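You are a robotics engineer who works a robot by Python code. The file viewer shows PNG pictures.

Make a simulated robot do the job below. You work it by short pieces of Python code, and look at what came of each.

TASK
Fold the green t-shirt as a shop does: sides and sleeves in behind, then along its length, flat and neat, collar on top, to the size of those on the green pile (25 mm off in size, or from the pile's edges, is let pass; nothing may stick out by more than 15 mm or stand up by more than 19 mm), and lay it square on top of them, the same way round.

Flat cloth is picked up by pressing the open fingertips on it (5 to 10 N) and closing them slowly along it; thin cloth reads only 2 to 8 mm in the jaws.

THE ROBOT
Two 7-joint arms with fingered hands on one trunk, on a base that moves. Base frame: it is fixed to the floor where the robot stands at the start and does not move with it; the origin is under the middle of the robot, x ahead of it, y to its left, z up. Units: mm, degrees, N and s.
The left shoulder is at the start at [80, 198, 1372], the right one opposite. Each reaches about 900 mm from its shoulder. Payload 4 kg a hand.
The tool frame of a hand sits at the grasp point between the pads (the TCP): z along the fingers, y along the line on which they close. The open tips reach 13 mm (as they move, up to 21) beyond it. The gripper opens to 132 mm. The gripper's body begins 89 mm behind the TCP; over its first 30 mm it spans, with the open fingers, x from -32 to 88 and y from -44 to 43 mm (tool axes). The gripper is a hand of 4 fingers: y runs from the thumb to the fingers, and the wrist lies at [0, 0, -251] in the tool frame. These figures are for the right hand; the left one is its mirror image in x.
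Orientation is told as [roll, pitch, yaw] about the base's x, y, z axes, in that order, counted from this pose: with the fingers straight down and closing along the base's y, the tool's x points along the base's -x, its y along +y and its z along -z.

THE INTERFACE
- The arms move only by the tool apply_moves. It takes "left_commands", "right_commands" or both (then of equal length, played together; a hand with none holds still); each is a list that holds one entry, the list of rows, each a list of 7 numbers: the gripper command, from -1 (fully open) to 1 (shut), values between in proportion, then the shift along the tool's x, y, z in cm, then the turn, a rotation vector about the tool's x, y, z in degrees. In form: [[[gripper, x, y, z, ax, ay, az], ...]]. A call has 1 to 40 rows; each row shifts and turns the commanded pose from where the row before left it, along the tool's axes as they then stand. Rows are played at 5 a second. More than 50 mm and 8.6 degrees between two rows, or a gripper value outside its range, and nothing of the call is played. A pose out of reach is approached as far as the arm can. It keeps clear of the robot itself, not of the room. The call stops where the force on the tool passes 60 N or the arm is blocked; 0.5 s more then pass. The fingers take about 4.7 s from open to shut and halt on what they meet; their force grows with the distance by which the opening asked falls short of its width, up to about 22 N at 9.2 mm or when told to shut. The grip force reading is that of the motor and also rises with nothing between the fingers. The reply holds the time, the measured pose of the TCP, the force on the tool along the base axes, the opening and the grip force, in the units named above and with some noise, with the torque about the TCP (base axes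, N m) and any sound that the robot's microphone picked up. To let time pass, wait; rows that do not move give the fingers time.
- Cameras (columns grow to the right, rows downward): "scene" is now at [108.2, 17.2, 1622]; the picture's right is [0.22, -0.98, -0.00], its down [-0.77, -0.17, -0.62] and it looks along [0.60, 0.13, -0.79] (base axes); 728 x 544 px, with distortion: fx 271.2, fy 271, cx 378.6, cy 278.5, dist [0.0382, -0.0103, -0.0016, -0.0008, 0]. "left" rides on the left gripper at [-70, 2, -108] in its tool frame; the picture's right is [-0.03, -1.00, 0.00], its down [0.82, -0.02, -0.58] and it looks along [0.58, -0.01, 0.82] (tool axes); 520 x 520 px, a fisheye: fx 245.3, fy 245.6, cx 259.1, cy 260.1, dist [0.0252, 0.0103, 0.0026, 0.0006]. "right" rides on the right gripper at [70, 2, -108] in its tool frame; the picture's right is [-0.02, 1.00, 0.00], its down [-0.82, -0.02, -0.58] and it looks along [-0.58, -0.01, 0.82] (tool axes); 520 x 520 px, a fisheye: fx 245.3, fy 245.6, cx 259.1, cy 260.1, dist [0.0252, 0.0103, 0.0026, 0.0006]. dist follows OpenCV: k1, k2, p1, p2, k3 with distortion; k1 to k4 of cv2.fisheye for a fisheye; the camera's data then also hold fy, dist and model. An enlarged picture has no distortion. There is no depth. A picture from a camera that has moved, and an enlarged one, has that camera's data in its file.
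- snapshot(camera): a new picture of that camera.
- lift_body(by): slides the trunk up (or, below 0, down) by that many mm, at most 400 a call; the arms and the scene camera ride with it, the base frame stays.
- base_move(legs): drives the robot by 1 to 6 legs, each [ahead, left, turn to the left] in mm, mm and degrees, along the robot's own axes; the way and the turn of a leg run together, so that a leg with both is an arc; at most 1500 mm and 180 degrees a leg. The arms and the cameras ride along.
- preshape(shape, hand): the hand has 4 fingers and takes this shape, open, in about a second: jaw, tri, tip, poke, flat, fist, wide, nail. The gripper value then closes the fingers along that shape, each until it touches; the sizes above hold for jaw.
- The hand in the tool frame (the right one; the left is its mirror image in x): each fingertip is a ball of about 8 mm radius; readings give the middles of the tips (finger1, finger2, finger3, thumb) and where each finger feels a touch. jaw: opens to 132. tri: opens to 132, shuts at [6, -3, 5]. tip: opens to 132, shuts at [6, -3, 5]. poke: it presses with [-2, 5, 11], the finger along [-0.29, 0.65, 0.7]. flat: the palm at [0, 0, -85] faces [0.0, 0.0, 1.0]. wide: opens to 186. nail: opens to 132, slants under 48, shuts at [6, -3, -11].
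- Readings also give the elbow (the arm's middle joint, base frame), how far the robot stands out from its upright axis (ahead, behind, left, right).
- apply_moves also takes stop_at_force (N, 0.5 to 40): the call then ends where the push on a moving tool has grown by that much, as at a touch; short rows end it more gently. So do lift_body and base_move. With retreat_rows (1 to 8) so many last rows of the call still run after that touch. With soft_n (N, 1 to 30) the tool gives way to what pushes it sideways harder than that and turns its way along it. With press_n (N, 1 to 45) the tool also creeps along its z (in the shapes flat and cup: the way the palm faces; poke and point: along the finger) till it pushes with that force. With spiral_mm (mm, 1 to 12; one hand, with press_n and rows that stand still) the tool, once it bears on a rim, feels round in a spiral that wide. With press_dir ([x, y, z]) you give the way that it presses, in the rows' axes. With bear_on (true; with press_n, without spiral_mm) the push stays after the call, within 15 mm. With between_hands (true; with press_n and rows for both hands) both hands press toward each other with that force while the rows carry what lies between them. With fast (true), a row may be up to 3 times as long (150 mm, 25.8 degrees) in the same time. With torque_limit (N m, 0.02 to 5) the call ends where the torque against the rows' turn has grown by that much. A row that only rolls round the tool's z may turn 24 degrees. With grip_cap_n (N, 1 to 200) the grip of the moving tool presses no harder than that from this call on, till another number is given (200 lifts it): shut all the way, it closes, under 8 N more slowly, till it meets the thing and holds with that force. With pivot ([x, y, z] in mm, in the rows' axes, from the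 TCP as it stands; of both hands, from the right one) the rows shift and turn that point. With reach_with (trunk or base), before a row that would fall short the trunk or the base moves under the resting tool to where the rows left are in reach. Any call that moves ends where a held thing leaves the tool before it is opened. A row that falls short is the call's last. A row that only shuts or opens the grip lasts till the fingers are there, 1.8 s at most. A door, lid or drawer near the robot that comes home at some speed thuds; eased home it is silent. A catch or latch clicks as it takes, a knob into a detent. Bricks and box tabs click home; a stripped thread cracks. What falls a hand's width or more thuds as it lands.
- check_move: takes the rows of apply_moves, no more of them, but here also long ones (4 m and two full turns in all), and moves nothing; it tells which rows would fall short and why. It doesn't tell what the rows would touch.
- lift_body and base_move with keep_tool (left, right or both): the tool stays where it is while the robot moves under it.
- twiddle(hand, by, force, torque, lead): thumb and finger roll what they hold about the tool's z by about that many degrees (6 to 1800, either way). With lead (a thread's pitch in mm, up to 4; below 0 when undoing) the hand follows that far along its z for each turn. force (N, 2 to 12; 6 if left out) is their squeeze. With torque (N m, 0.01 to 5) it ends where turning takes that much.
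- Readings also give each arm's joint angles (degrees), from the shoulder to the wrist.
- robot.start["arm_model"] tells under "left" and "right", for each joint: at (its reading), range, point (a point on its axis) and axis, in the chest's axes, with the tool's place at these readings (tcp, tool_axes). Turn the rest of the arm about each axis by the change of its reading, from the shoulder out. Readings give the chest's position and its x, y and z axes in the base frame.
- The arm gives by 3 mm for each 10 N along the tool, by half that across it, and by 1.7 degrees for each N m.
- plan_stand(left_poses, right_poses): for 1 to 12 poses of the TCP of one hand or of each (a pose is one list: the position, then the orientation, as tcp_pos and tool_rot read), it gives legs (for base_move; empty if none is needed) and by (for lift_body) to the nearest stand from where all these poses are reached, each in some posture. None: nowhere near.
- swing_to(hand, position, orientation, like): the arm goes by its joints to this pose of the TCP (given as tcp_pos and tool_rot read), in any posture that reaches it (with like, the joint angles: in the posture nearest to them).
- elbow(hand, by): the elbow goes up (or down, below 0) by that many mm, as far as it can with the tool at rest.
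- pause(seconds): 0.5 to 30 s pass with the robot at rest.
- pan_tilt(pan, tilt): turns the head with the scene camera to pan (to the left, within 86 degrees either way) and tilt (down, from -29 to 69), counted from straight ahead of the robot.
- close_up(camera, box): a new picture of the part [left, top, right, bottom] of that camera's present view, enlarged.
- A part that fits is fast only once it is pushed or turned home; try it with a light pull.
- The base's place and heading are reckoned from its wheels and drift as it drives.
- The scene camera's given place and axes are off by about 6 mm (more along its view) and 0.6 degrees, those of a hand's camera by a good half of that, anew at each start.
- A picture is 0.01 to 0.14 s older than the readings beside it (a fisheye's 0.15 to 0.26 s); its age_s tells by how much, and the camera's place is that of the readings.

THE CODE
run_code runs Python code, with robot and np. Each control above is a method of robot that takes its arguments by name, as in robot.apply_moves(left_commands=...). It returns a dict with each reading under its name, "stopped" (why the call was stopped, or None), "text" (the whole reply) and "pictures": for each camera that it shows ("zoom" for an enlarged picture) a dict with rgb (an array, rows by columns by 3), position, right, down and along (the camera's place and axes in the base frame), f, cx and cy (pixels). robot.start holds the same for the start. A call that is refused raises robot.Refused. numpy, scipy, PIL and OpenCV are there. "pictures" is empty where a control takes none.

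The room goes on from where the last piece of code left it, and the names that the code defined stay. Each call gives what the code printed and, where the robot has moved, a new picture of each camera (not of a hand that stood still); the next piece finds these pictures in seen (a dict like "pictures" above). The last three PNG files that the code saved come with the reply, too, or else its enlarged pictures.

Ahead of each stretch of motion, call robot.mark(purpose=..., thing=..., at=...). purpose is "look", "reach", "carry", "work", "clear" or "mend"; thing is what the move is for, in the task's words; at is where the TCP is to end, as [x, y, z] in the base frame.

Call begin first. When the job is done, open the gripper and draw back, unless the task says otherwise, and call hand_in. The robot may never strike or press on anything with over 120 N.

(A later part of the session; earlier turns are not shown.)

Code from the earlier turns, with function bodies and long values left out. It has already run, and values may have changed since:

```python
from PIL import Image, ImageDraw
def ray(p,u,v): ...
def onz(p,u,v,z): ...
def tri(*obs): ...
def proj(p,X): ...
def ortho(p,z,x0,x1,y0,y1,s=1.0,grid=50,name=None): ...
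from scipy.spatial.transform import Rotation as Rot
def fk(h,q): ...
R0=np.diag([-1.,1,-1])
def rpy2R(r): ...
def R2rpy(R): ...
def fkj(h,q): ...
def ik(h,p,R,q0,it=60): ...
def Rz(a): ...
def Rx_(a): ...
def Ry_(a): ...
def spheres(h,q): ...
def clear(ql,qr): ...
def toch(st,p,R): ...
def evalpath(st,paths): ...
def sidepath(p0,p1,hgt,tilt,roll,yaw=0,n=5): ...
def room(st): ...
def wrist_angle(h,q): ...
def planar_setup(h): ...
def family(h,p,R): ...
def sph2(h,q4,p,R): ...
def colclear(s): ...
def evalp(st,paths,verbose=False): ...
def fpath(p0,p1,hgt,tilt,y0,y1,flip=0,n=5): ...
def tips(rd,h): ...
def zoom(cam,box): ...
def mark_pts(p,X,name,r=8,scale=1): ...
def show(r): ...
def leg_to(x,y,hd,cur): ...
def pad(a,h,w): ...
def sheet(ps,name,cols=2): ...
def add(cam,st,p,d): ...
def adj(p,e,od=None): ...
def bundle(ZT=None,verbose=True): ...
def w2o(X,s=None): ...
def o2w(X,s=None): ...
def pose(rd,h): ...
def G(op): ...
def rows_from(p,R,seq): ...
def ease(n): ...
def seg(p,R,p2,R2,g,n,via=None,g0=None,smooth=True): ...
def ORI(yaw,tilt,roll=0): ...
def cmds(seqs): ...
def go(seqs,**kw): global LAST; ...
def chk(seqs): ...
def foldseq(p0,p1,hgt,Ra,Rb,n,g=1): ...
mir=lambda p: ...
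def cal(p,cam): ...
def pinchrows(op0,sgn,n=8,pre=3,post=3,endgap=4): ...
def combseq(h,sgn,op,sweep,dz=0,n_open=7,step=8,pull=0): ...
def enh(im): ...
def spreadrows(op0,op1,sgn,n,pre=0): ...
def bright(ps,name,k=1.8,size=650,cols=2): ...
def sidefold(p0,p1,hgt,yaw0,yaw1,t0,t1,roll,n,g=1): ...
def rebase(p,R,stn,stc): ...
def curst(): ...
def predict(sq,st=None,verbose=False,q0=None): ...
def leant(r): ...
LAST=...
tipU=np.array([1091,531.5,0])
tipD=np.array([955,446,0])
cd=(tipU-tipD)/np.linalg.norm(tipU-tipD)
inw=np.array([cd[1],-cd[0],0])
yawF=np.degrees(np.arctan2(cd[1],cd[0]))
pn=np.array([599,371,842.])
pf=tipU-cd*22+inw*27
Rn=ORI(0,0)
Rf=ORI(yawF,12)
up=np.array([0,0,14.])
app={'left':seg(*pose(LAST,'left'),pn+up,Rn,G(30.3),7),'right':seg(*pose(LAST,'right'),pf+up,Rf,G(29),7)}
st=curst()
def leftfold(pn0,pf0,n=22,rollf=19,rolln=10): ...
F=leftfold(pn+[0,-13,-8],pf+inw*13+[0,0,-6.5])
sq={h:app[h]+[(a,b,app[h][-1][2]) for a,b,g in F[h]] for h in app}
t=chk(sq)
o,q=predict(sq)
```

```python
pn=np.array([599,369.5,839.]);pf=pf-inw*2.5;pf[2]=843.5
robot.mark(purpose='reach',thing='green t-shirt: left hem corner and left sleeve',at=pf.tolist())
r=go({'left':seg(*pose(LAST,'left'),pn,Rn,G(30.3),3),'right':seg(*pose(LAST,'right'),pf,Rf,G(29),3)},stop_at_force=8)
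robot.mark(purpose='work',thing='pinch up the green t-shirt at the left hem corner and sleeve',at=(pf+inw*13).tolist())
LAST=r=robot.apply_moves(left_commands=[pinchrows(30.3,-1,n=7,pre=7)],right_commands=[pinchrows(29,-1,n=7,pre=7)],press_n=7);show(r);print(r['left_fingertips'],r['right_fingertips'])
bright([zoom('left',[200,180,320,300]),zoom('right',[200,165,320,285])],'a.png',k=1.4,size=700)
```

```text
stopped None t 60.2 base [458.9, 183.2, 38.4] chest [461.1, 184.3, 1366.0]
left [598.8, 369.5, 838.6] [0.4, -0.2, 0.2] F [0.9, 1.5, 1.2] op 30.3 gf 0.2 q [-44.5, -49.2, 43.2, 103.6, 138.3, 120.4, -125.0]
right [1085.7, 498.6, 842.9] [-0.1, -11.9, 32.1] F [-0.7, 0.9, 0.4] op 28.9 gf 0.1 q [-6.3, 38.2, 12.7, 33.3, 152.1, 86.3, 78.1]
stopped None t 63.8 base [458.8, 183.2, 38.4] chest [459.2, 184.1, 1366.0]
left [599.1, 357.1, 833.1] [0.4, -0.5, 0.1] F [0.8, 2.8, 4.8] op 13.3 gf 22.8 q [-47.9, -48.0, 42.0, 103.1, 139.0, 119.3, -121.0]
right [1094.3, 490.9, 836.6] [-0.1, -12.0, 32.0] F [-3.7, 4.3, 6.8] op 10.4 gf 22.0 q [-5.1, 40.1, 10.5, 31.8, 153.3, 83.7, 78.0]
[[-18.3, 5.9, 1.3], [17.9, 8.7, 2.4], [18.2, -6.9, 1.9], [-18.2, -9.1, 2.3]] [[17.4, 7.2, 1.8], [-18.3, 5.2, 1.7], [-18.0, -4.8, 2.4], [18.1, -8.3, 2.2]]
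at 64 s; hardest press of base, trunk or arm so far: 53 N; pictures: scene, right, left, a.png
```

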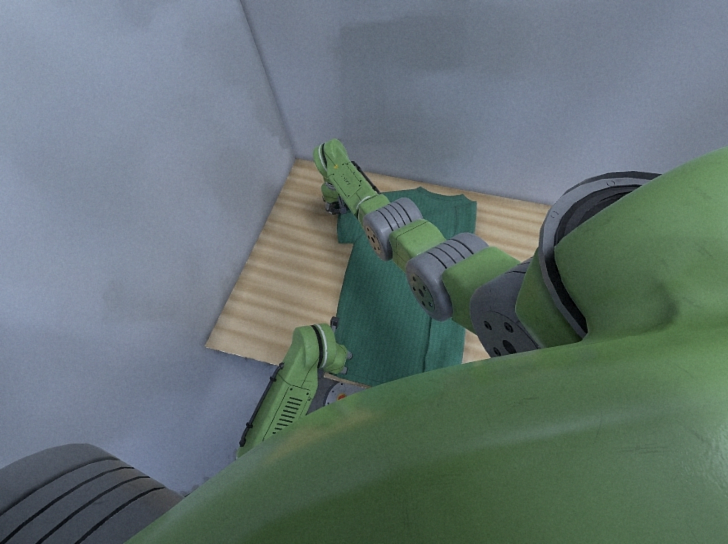

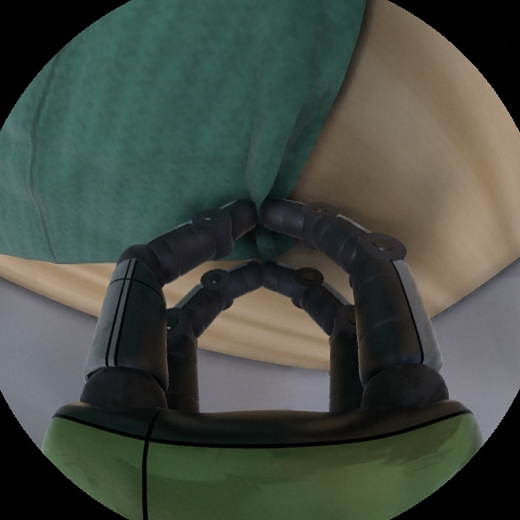

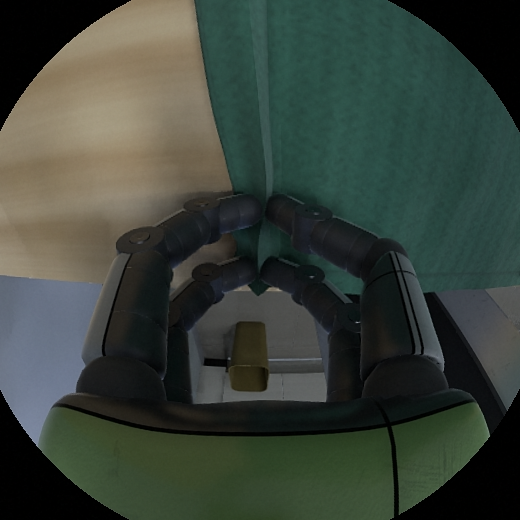

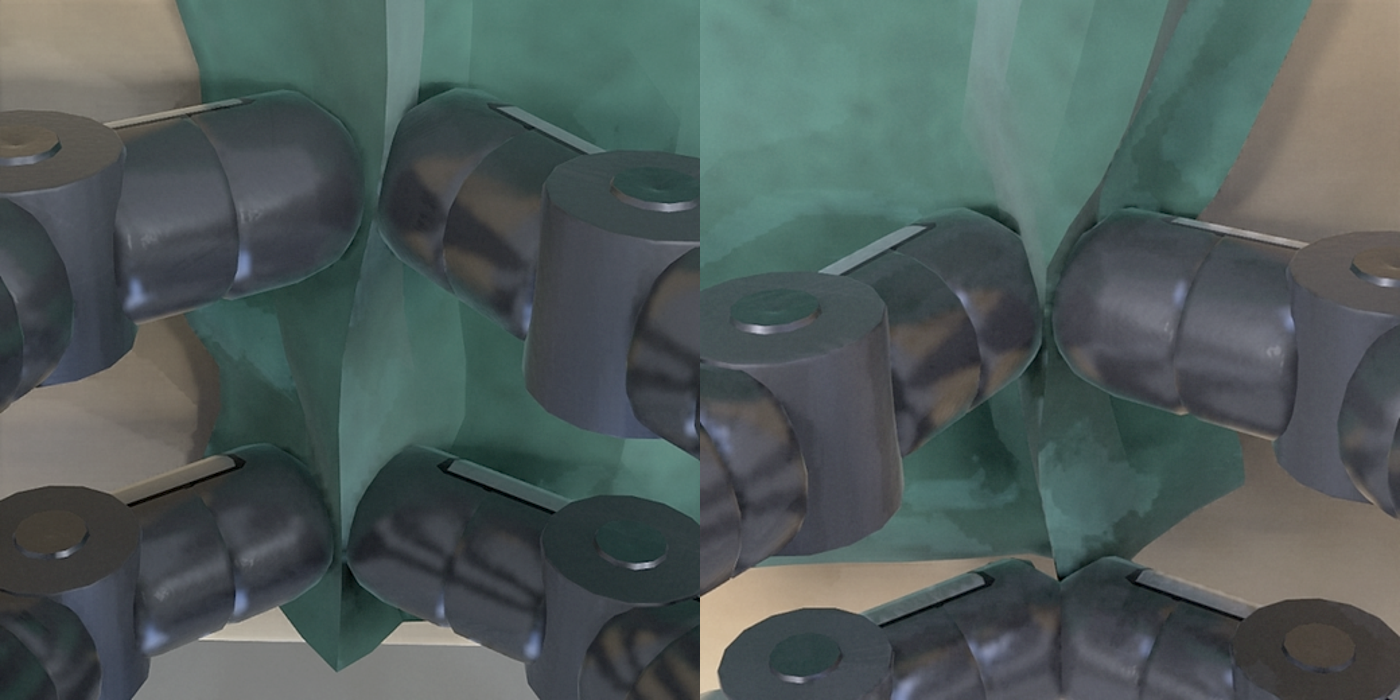

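```python
b=cal(zoom('scene',[390,170,510,260]),'scene');Image.fromarray(b['rgb']).save('a.png');Pb=b
pn0,_=pose(LAST,'left');pf0,_=pose(LAST,'right')
FS=leftfold(pn0,pf0,rolln=0);print(FS['left'][-1][0],FS['right'][-1][0])
t=chk(FS);o,q=predict(FS)
if t.startswith('every row') and o[:,0].min()>30:
    robot.mark(purpose='work',thing='fold the left side and sleeve of the green t-shirt in',at=FS['right'][-1][0].tolist())
    r=go({h:FS[h][:9] for h in FS});leant(r)
```

```text
[599.1 225.9 846. ] [1093.3  102.1  853. ]
every row is in reach
left fingertips at the last pose, as now bent (base frame): [[616.0, 232.0, 843.0], [581.0, 234.0, 840.0], [580.0, 218.0, 840.0], [616.0, 216.0, 842.0]]
right fingertips at the last pose, as now bent (base frame): [[1083.0, 116.0, 844.0], [1112.0, 95.0, 848.0], [1108.0, 87.0, 845.0], [1077.0, 104.0, 838.0]]
arm-arm 62 column 55 (worst posture 7) ikerr 0 lowest link 997
stopped None t 66.7 base [458.9, 183.2, 38.4] chest [460.9, 183.2, 1366.0]
left [599.0, 305.7, 878.5] [0.0, -1.3, -0.1] F [1.3, 0.7, -0.1] op 11.8 gf 21.6 q [-61.5, -49.2, 48.0, 105.9, 132.3, 130.1, -114.3]
right [1094.3, 338.7, 979.3] [3.3, -10.4, 8.1] F [0.1, 1.2, -1.1] op 9.2 gf 22.1 q [7.8, 7.0, 48.0, 59.6, 131.7, 130.5, 64.5]
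[]
at 67 s; hardest press of base, trunk or arm so far: 53 N; pictures: scene, right, left, a.png
```

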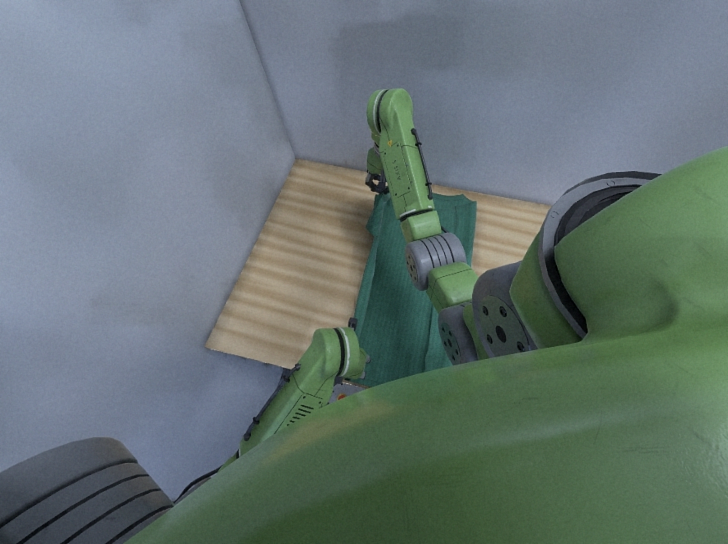

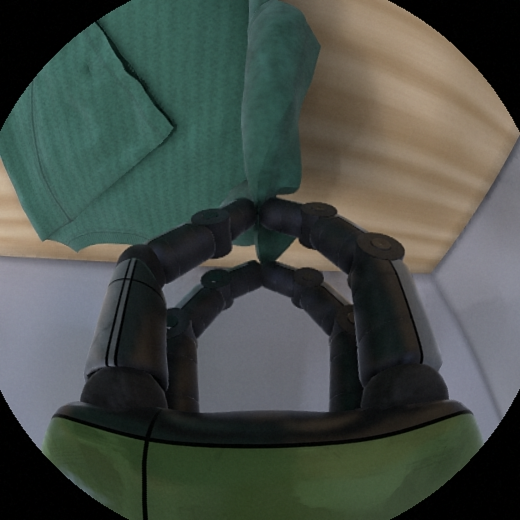

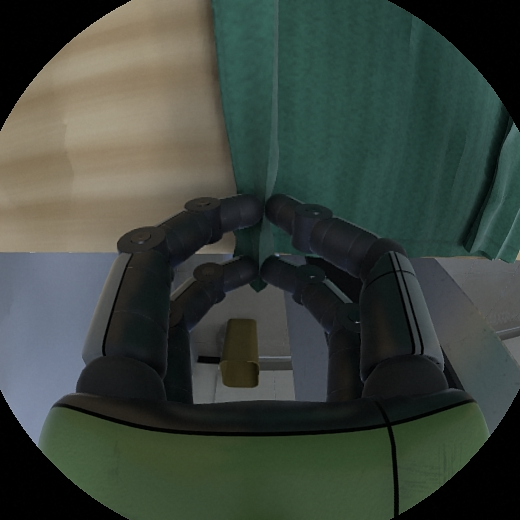

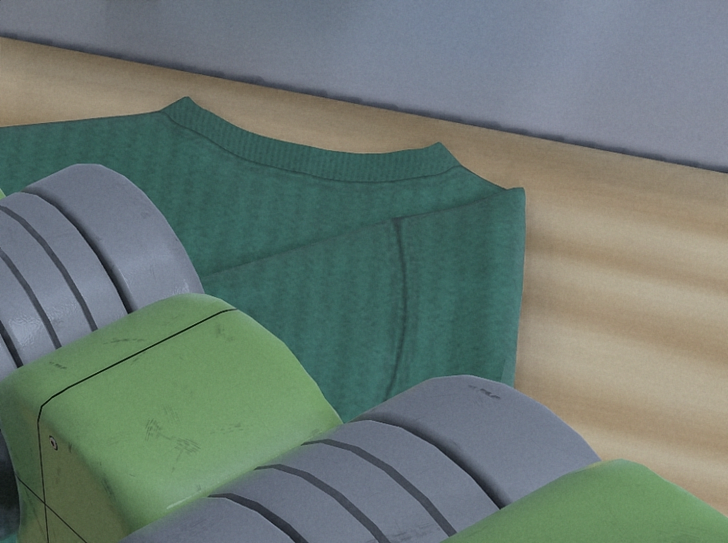

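```python
S11=dict(seen)
print('before',onz(Pb,187,97,824),onz(Pb,440,143,824),onz(Pb,524,188,826),onz(Pb,514,386,826))
g=cal(zoom('scene',[340,170,540,390]),'scene')
ortho(g,826,600,1300,-60,420,s=1.6,grid=50,name='a.png');ortho(cal(S11['right'],'right'),826,900,1300,-40,420,s=2.2,grid=50,name='b.png');ortho(cal(S11['left'],'left'),826,520,760,-40,420,s=2.2,grid=50,name='c.png');
```

```text
before [1264.22258839  236.00978884  824.        ] [1265.84486886   83.1072009   824.        ] [1242.49572655   31.55366698  826.        ] [1104.01675228   23.27631346  826.        ]
at 67 s; hardest press of base, trunk or arm so far: 53 N; pictures: a.png, b.png, c.png
```

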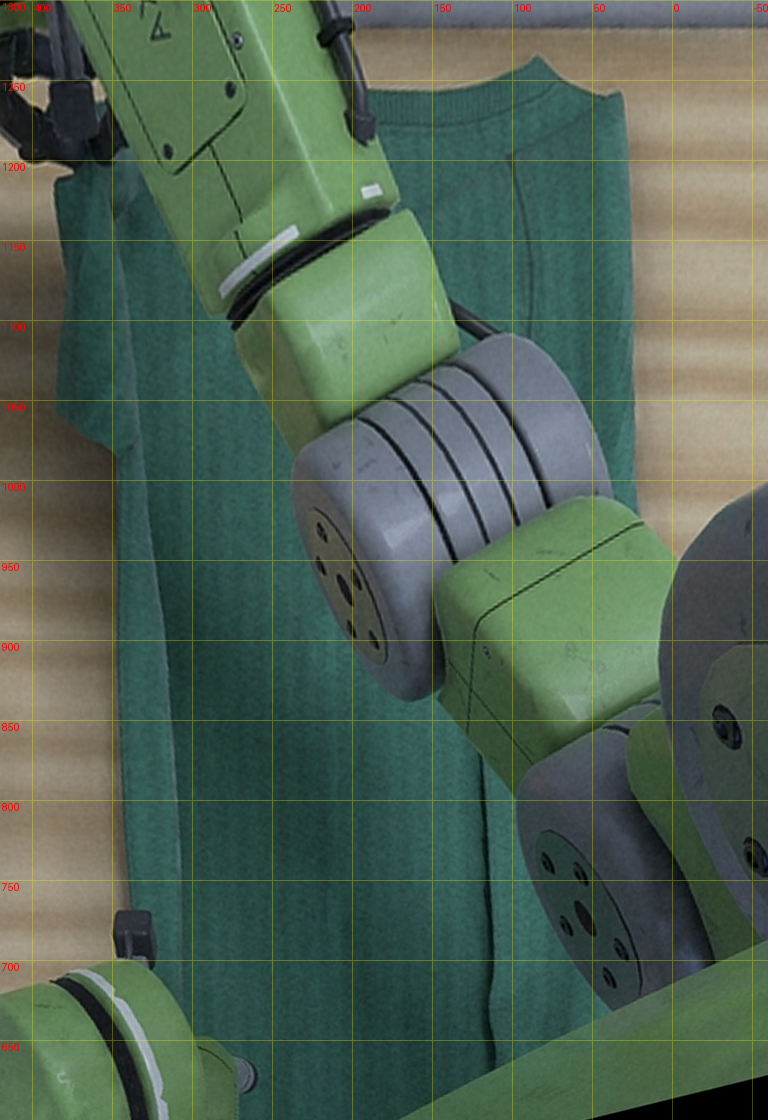

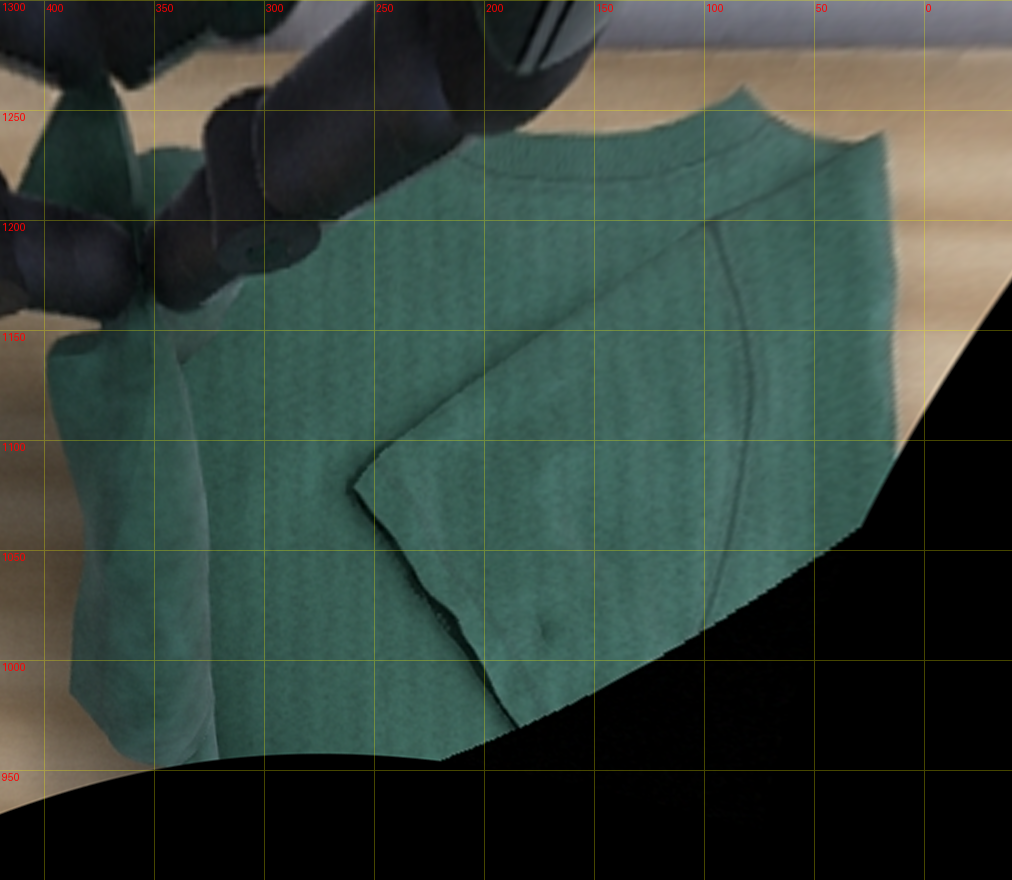

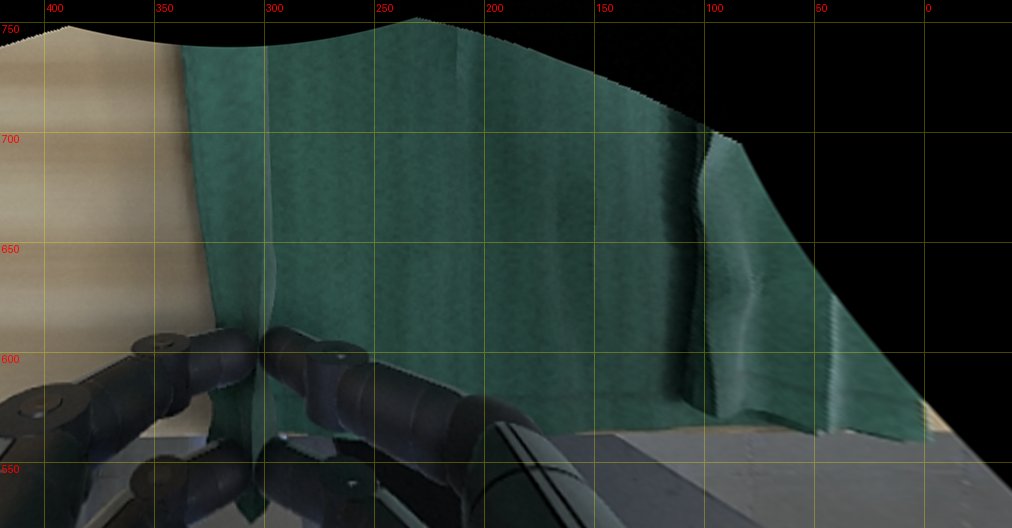

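```python
show(LAST)
rest={'left':FS['left'][9:],'right':[(p+np.array([0,8*(i+1)/13,0]),R,g) for i,(p,R,g) in enumerate(FS['right'][9:])]}
t=chk(rest);o,q=predict(rest)
if t.startswith('every row') and o[:,0].min()>30 and o[:,1].min()>0:
    robot.mark(purpose='work',thing='fold the left side and sleeve of the green t-shirt in',at=rest['right'][-1][0].tolist())
    r=go(rest);leant(r)
    g=cal(zoom('scene',[340,170,540,390]),'scene')
    ortho(g,826,540,1300,-60,420,s=1.5,grid=50,name='a.png')
    S12={c:robot.snapshot(camera=c)['pictures'][c] for c in('right','left')}
    ortho(cal(S12['right'],'right'),828,900,1300,-40,420,s=2.2,grid=50,name='b.png');ortho(cal(S12['left'],'left'),826,520,760,-40,420,s=2.2,grid=50,name='c.png');
```

```text
stopped None t 66.7 base [458.9, 183.2, 38.4] chest [460.9, 183.2, 1366.0]
left [599.0, 305.7, 878.5] [0.0, -1.3, -0.1] F [1.3, 0.7, -0.1] op 11.8 gf 21.6 q [-61.5, -49.2, 48.0, 105.9, 132.3, 130.1, -114.3]
right [1094.3, 338.7, 979.3] [3.3, -10.4, 8.1] F [0.1, 1.2, -1.1] op 9.2 gf 22.1 q [7.8, 7.0, 48.0, 59.6, 131.7, 130.5, 64.5]
every row is in reach
left fingertips at the last pose, as now bent (base frame): [[617.0, 233.0, 845.0], [581.0, 234.0, 841.0], [581.0, 218.0, 841.0], [617.0, 217.0, 844.0]]
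right fingertips at the last pose, as now bent (base frame): [[1081.0, 127.0, 851.0], [1110.0, 106.0, 855.0], [1106.0, 98.0, 851.0], [1074.0, 114.0, 844.0]]
arm-arm 63 column 55 (worst posture 2) ikerr 0 lowest link 996
stopped None t 70.8 base [458.9, 183.2, 38.4] chest [460.7, 182.4, 1371.2]
left [598.9, 225.7, 845.5] [-0.4, -5.2, -0.1] F [0.7, 1.3, 1.6] op 11.8 gf 22.6 q [-80.6, -38.8, 38.9, 101.0, 136.0, 119.7, -89.1]
right [1092.1, 111.3, 852.7] [19.2, -7.7, -32.9] F [0.3, 1.4, -0.3] op 9.2 gf 21.8 q [41.3, -9.5, 31.7, 79.2, 160.8, 102.7, 87.5]
[]
at 71 s; hardest press of base, trunk or arm so far: 53 N; pictures: scene, right, left, a.png, b.png, c.png
```

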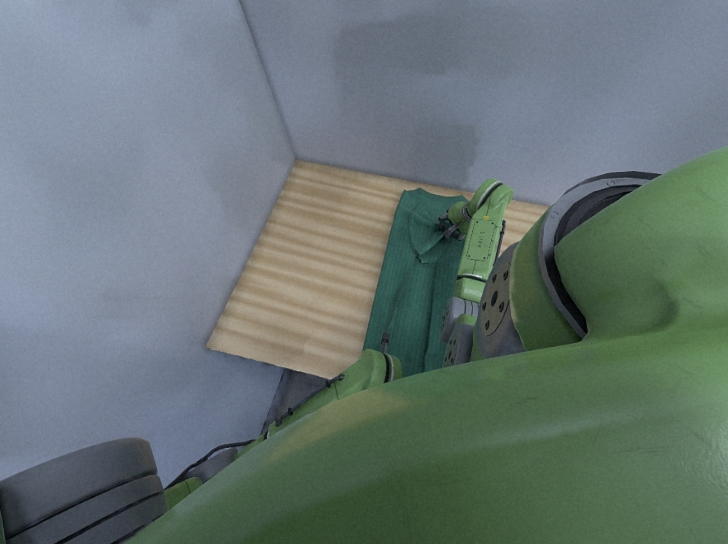

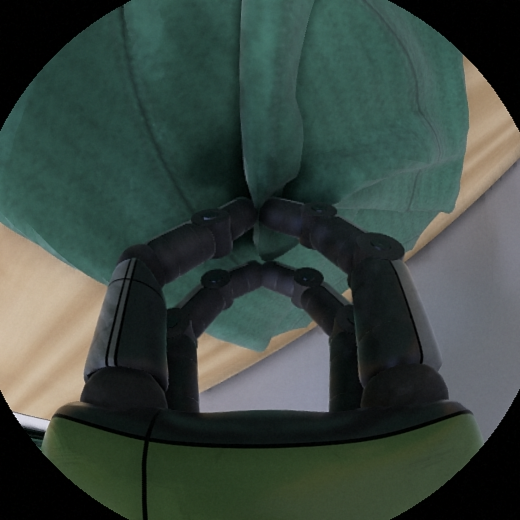

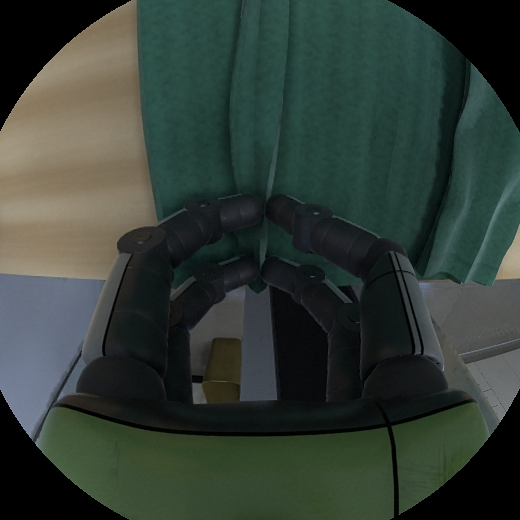

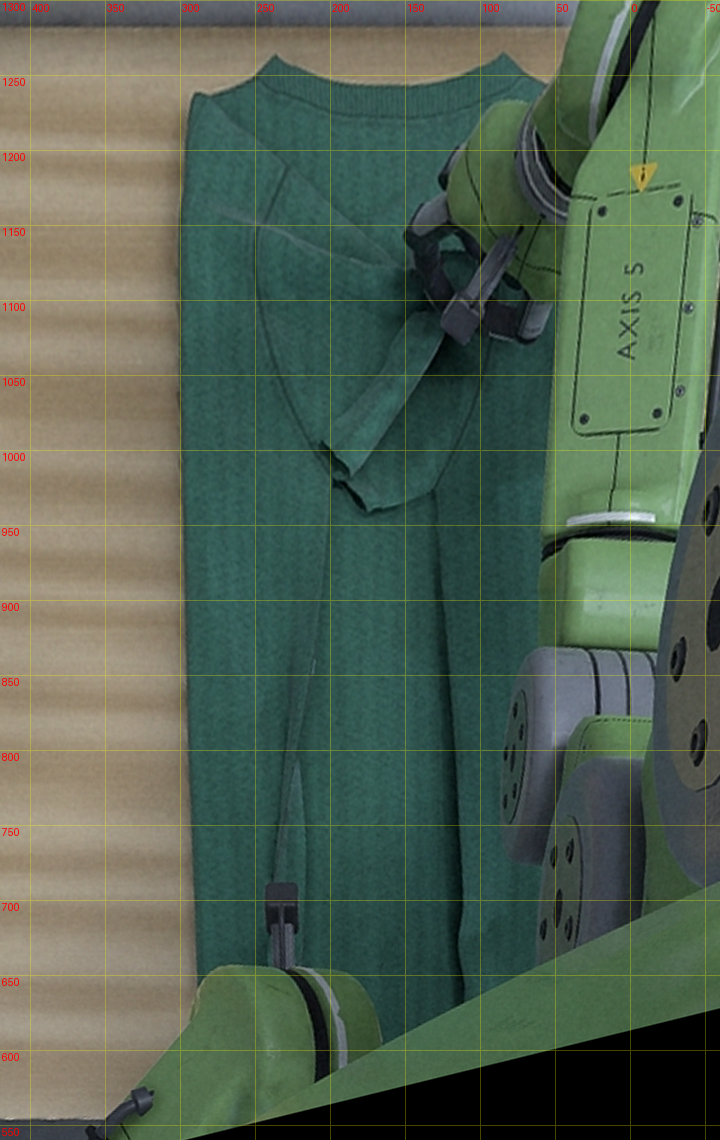

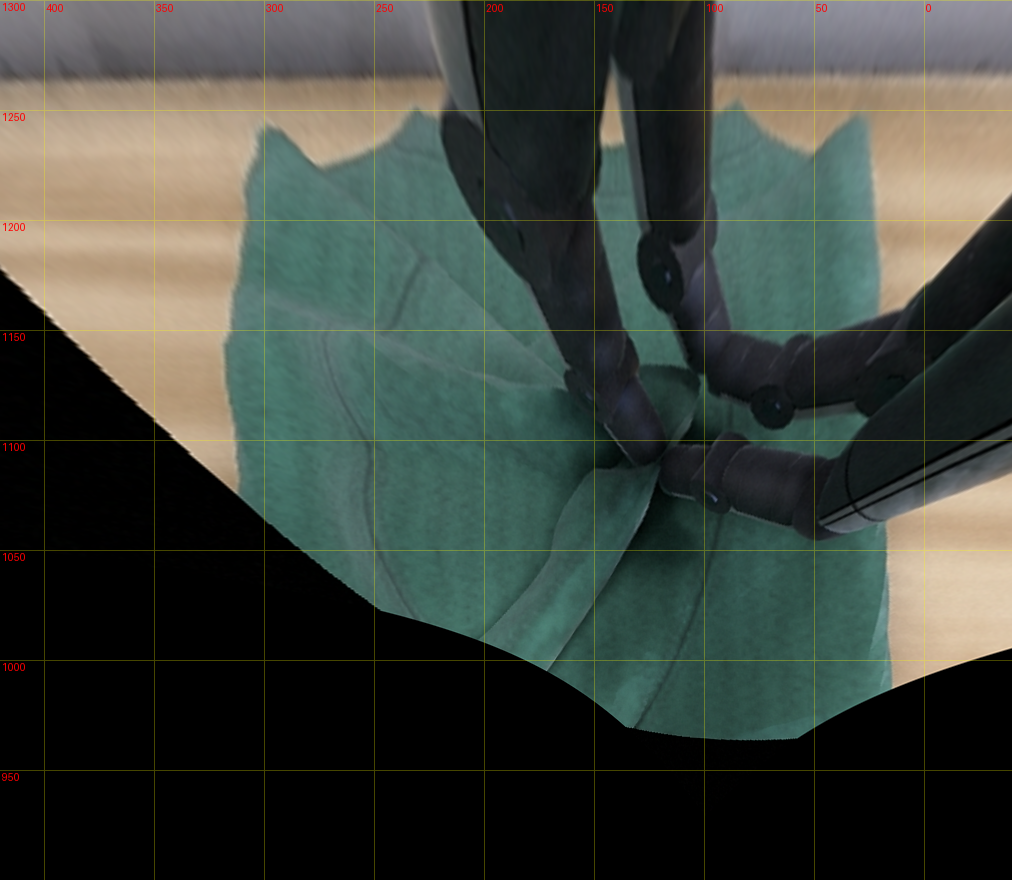

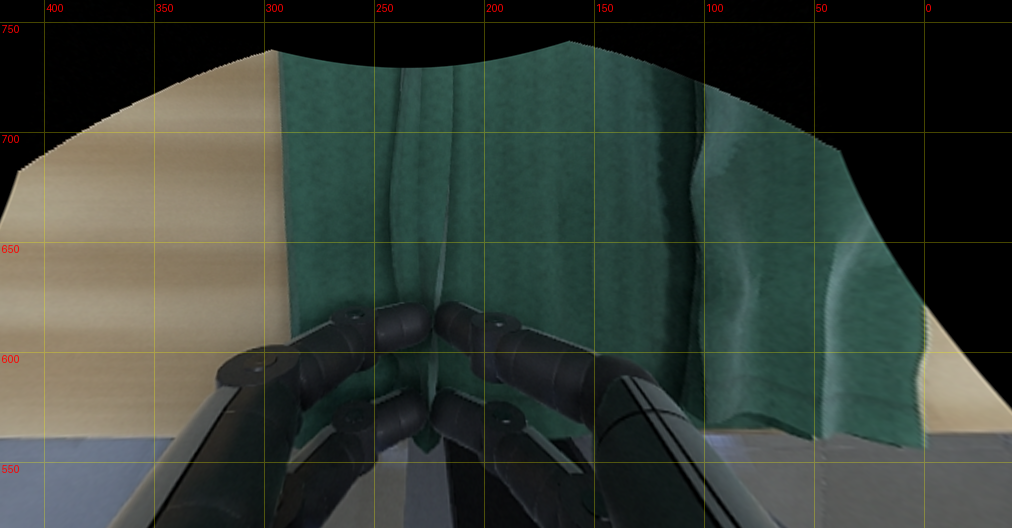

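```python
p,R=pose(LAST,'right');pl,Rl=pose(LAST,'left')
Rr2=ORI(-33,4);dr=-ORI(-33,0)[:,1];dl_=np.array([0,-1.,0])
sr=seg(p,R,p+[0,0,4],Rot.from_matrix(R).as_matrix(),G(50),3,smooth=False)+seg(p+[0,0,4],R,p+[0,0,4]+dr*14,Rr2,G(50),6,smooth=False)
sl=seg(pl,Rl,pl+[0,0,3],Rl,G(50),3,smooth=False)+seg(pl+[0,0,3],Rl,pl+[0,0,3]+dl_*14,ORI(0,0),G(50),6,smooth=False)
sq={'right':sr,'left':sl};o,q=predict(sq)
robot.mark(purpose='clear',thing='let go of the left side of the green t-shirt',at=sr[-1][0].tolist())
r=go(sq);leant(r);print(r['left_fingertips'],r['right_fingertips'])
g=zoom('scene',[385,185,505,275]);g2=zoom('scene',[350,265,470,355]);bright([g,g2],'b.png',k=1.3,size=728)
g=cal(zoom('scene',[340,170,540,390]),'scene');ortho(g,828,540,1300,-60,420,s=1.5,grid=50,name='a.png');
```

```text
arm-arm 57 column 56 (worst posture 6) ikerr 0 lowest link 998
stopped None t 73.2 base [458.9, 183.2, 38.4] chest [461.4, 182.4, 1371.2]
left [599.0, 212.0, 848.7] [0.3, 0.2, -0.1] F [-0.1, 1.0, -0.6] op 50.3 gf 0.1 q [-80.0, -35.1, 42.3, 94.9, 133.9, 128.3, -94.5]
right [1085.7, 99.0, 856.3] [0.1, -3.8, -32.9] F [-0.1, 2.2, 0.6] op 50.7 gf 0.1 q [34.3, -1.5, 35.7, 66.9, 136.2, 121.1, 85.1]
[]
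[[-17.3, 32.8, 5.8], [17.5, 32.8, 4.9], [17.3, -33.0, 6.1], [-17.1, -32.7, 4.4]] [[18.3, 32.9, 4.4], [-18.1, 32.9, 4.9], [-18.9, -32.7, 5.7], [17.6, -33.3, 5.1]]
at 73 s; hardest press of base, trunk or arm so far: 53 N; pictures: scene, right, left, b.png, a.png
```

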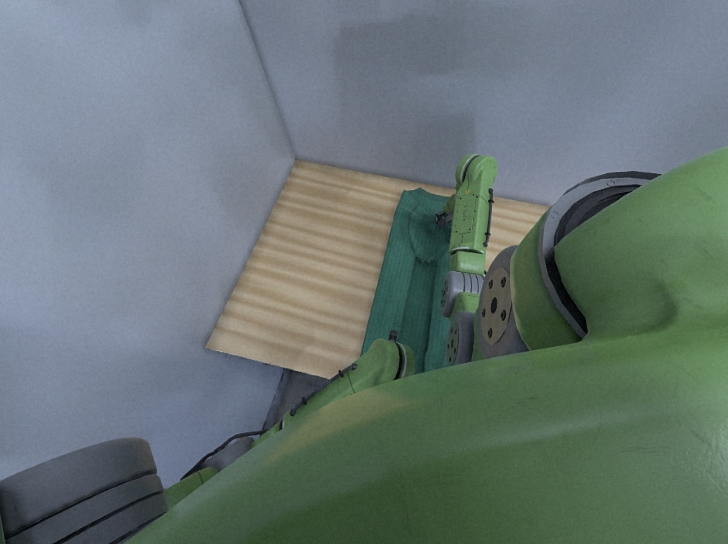

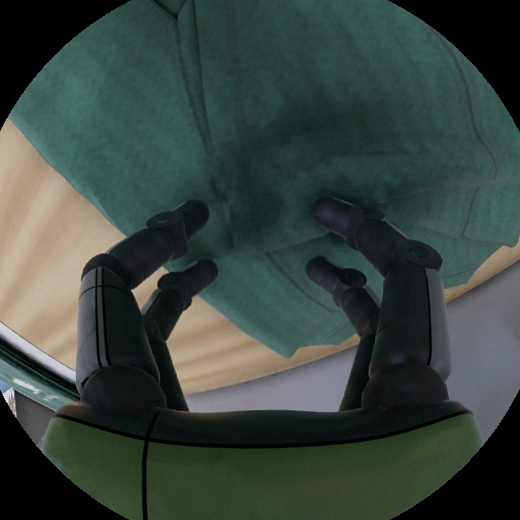

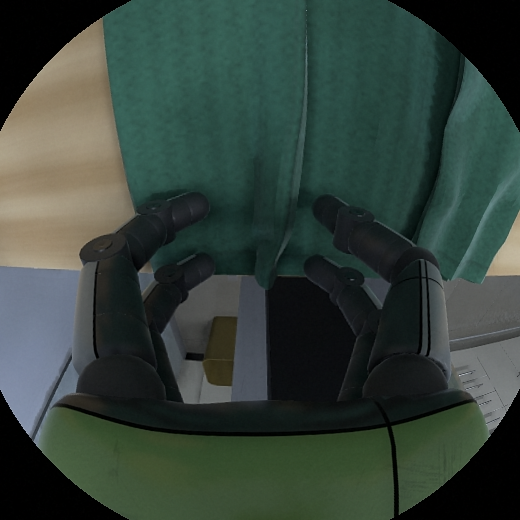

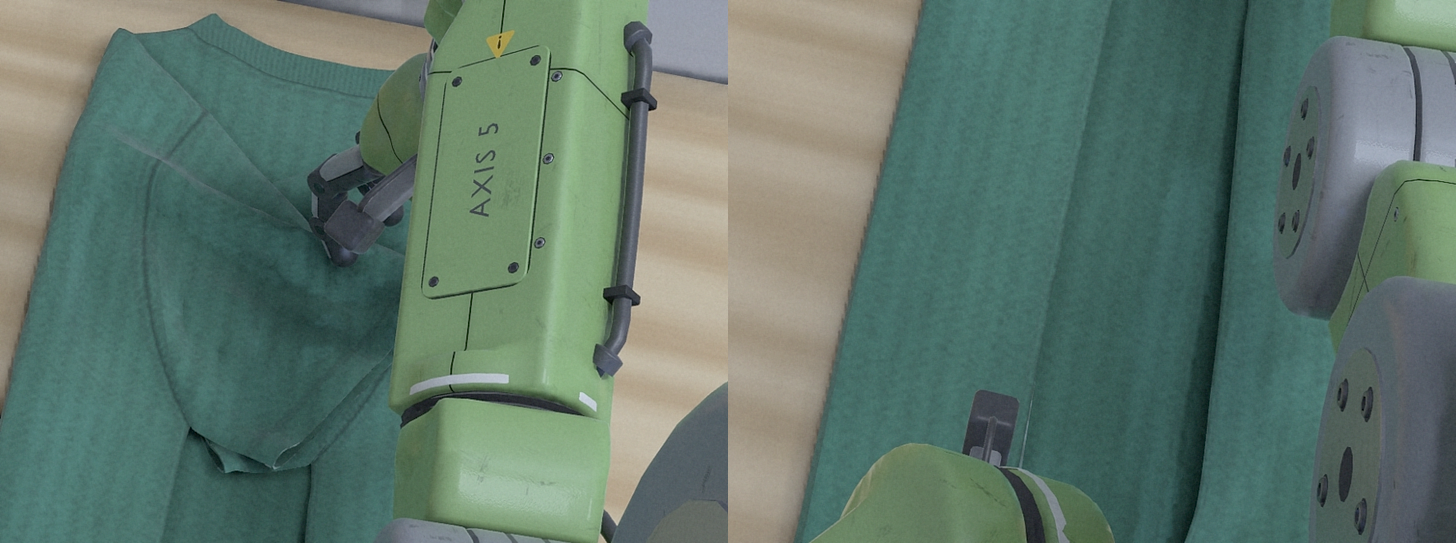

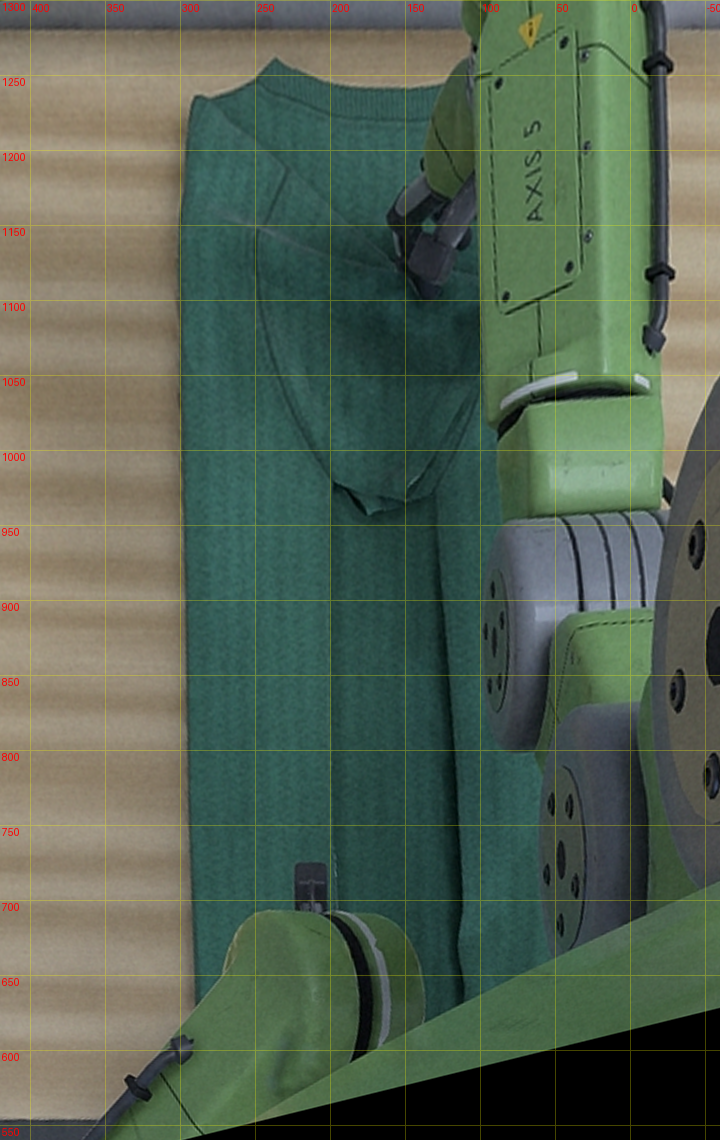

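```python
S13=dict(seen)
bright([zoom('left',[190,150,340,300]),zoom('left',[370,120,520,300]),zoom('right',[140,0,340,200]),zoom('right',[160,150,340,330])],'a.png',k=1.6,size=620)
```

```text
at 73 s; hardest press of base, trunk or arm so far: 53 N; pictures: a.png
```

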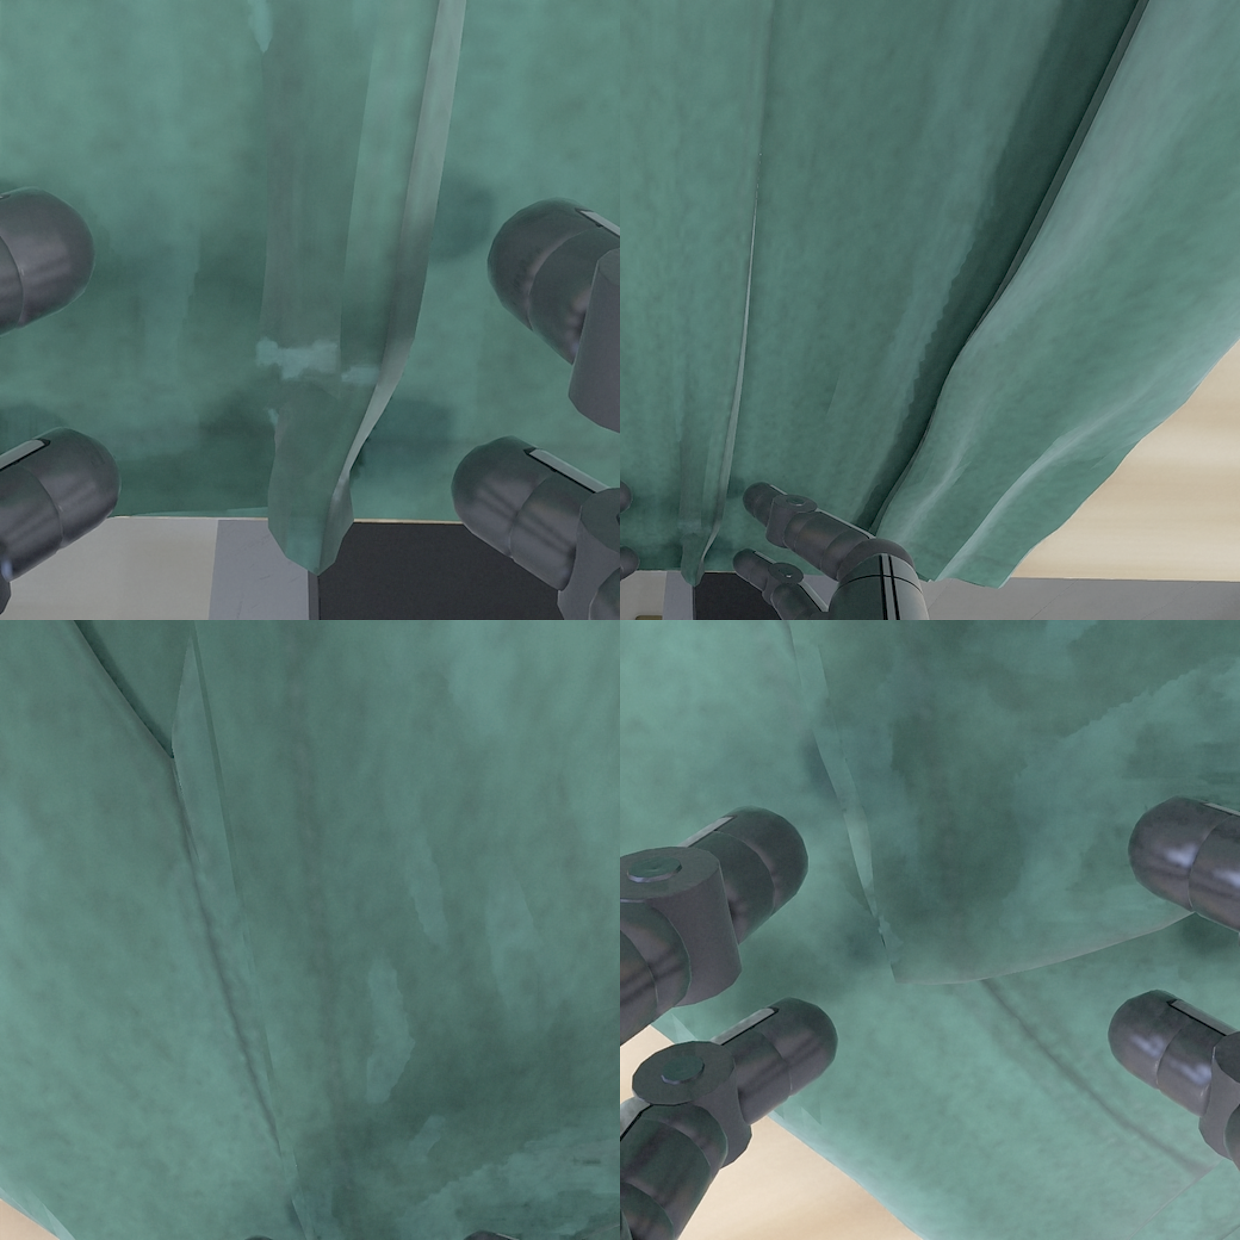

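```python
p,R=pose(LAST,'right');pl,Rl=pose(LAST,'left');Rl=ORI(0,0)
sl=[(np.array([597,210,845.5]),Rl,G(50))]+[(np.array([597-0.7*i,210-46*i/6,845.]),Rl,G(50)) for i in range(1,7)]
sr=seg(p,R,p+[5,15,85],ORI(-20,8),G(50),7,via=p+[0,0,60])
sq={'right':sr,'left':sl};t=chk(sq);o,q=predict(sq);print(np.round(o[:,:3]))
if t.startswith('every row') and o[:,0].min()>20 and o[:,1].min()>10:
    robot.mark(purpose='work',thing='smooth the hem corner of the green t-shirt flat',at=sl[-1][0].tolist())
    r=go(sq);leant(r)
    bright([zoom('left',[100,100,400,330]),zoom('right',[100,0,450,300])],'a.png',k=1.5,size=700)
```

```text
every row is in reach
left fingertips at the last pose, as now bent (base frame): [[611.0, 197.0, 840.0], [575.0, 197.0, 840.0], [575.0, 131.0, 840.0], [611.0, 131.0, 840.0]]
right fingertips at the last pose, as now bent (base frame): [[1085.0, 151.0, 934.0], [1119.0, 139.0, 939.0], [1096.0, 77.0, 939.0], [1062.0, 89.0, 934.0]]
arm-arm 26 column 62 (worst posture 23) ikerr 0 lowest link 1002
[[58. 76. 40.]
 [52. 73. 40.]
 [46. 69. 32.]
 [40. 66. 32.]
 [35. 64. 23.]
 [30. 63. 23.]
 [26. 62. 23.]]
stopped None t 75.1 base [458.9, 183.2, 38.4] chest [461.1, 182.2, 1371.2]
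left [592.7, 163.9, 844.8] [0.2, -0.1, 0.3] F [1.4, 1.0, -0.1] op 50.3 gf 0.1 q [-87.8, -28.7, 40.5, 90.5, 134.0, 128.1, -86.2]
right [1090.1, 114.4, 941.2] [-0.1, -7.8, -20.1] F [-0.3, -0.2, 0.4] op 50.7 gf 0.1 q [31.6, -6.8, 49.3, 70.6, 126.2, 134.5, 65.6]
[]
at 75 s; hardest press of base, trunk or arm so far: 53 N; pictures: scene, right, left, a.png
```

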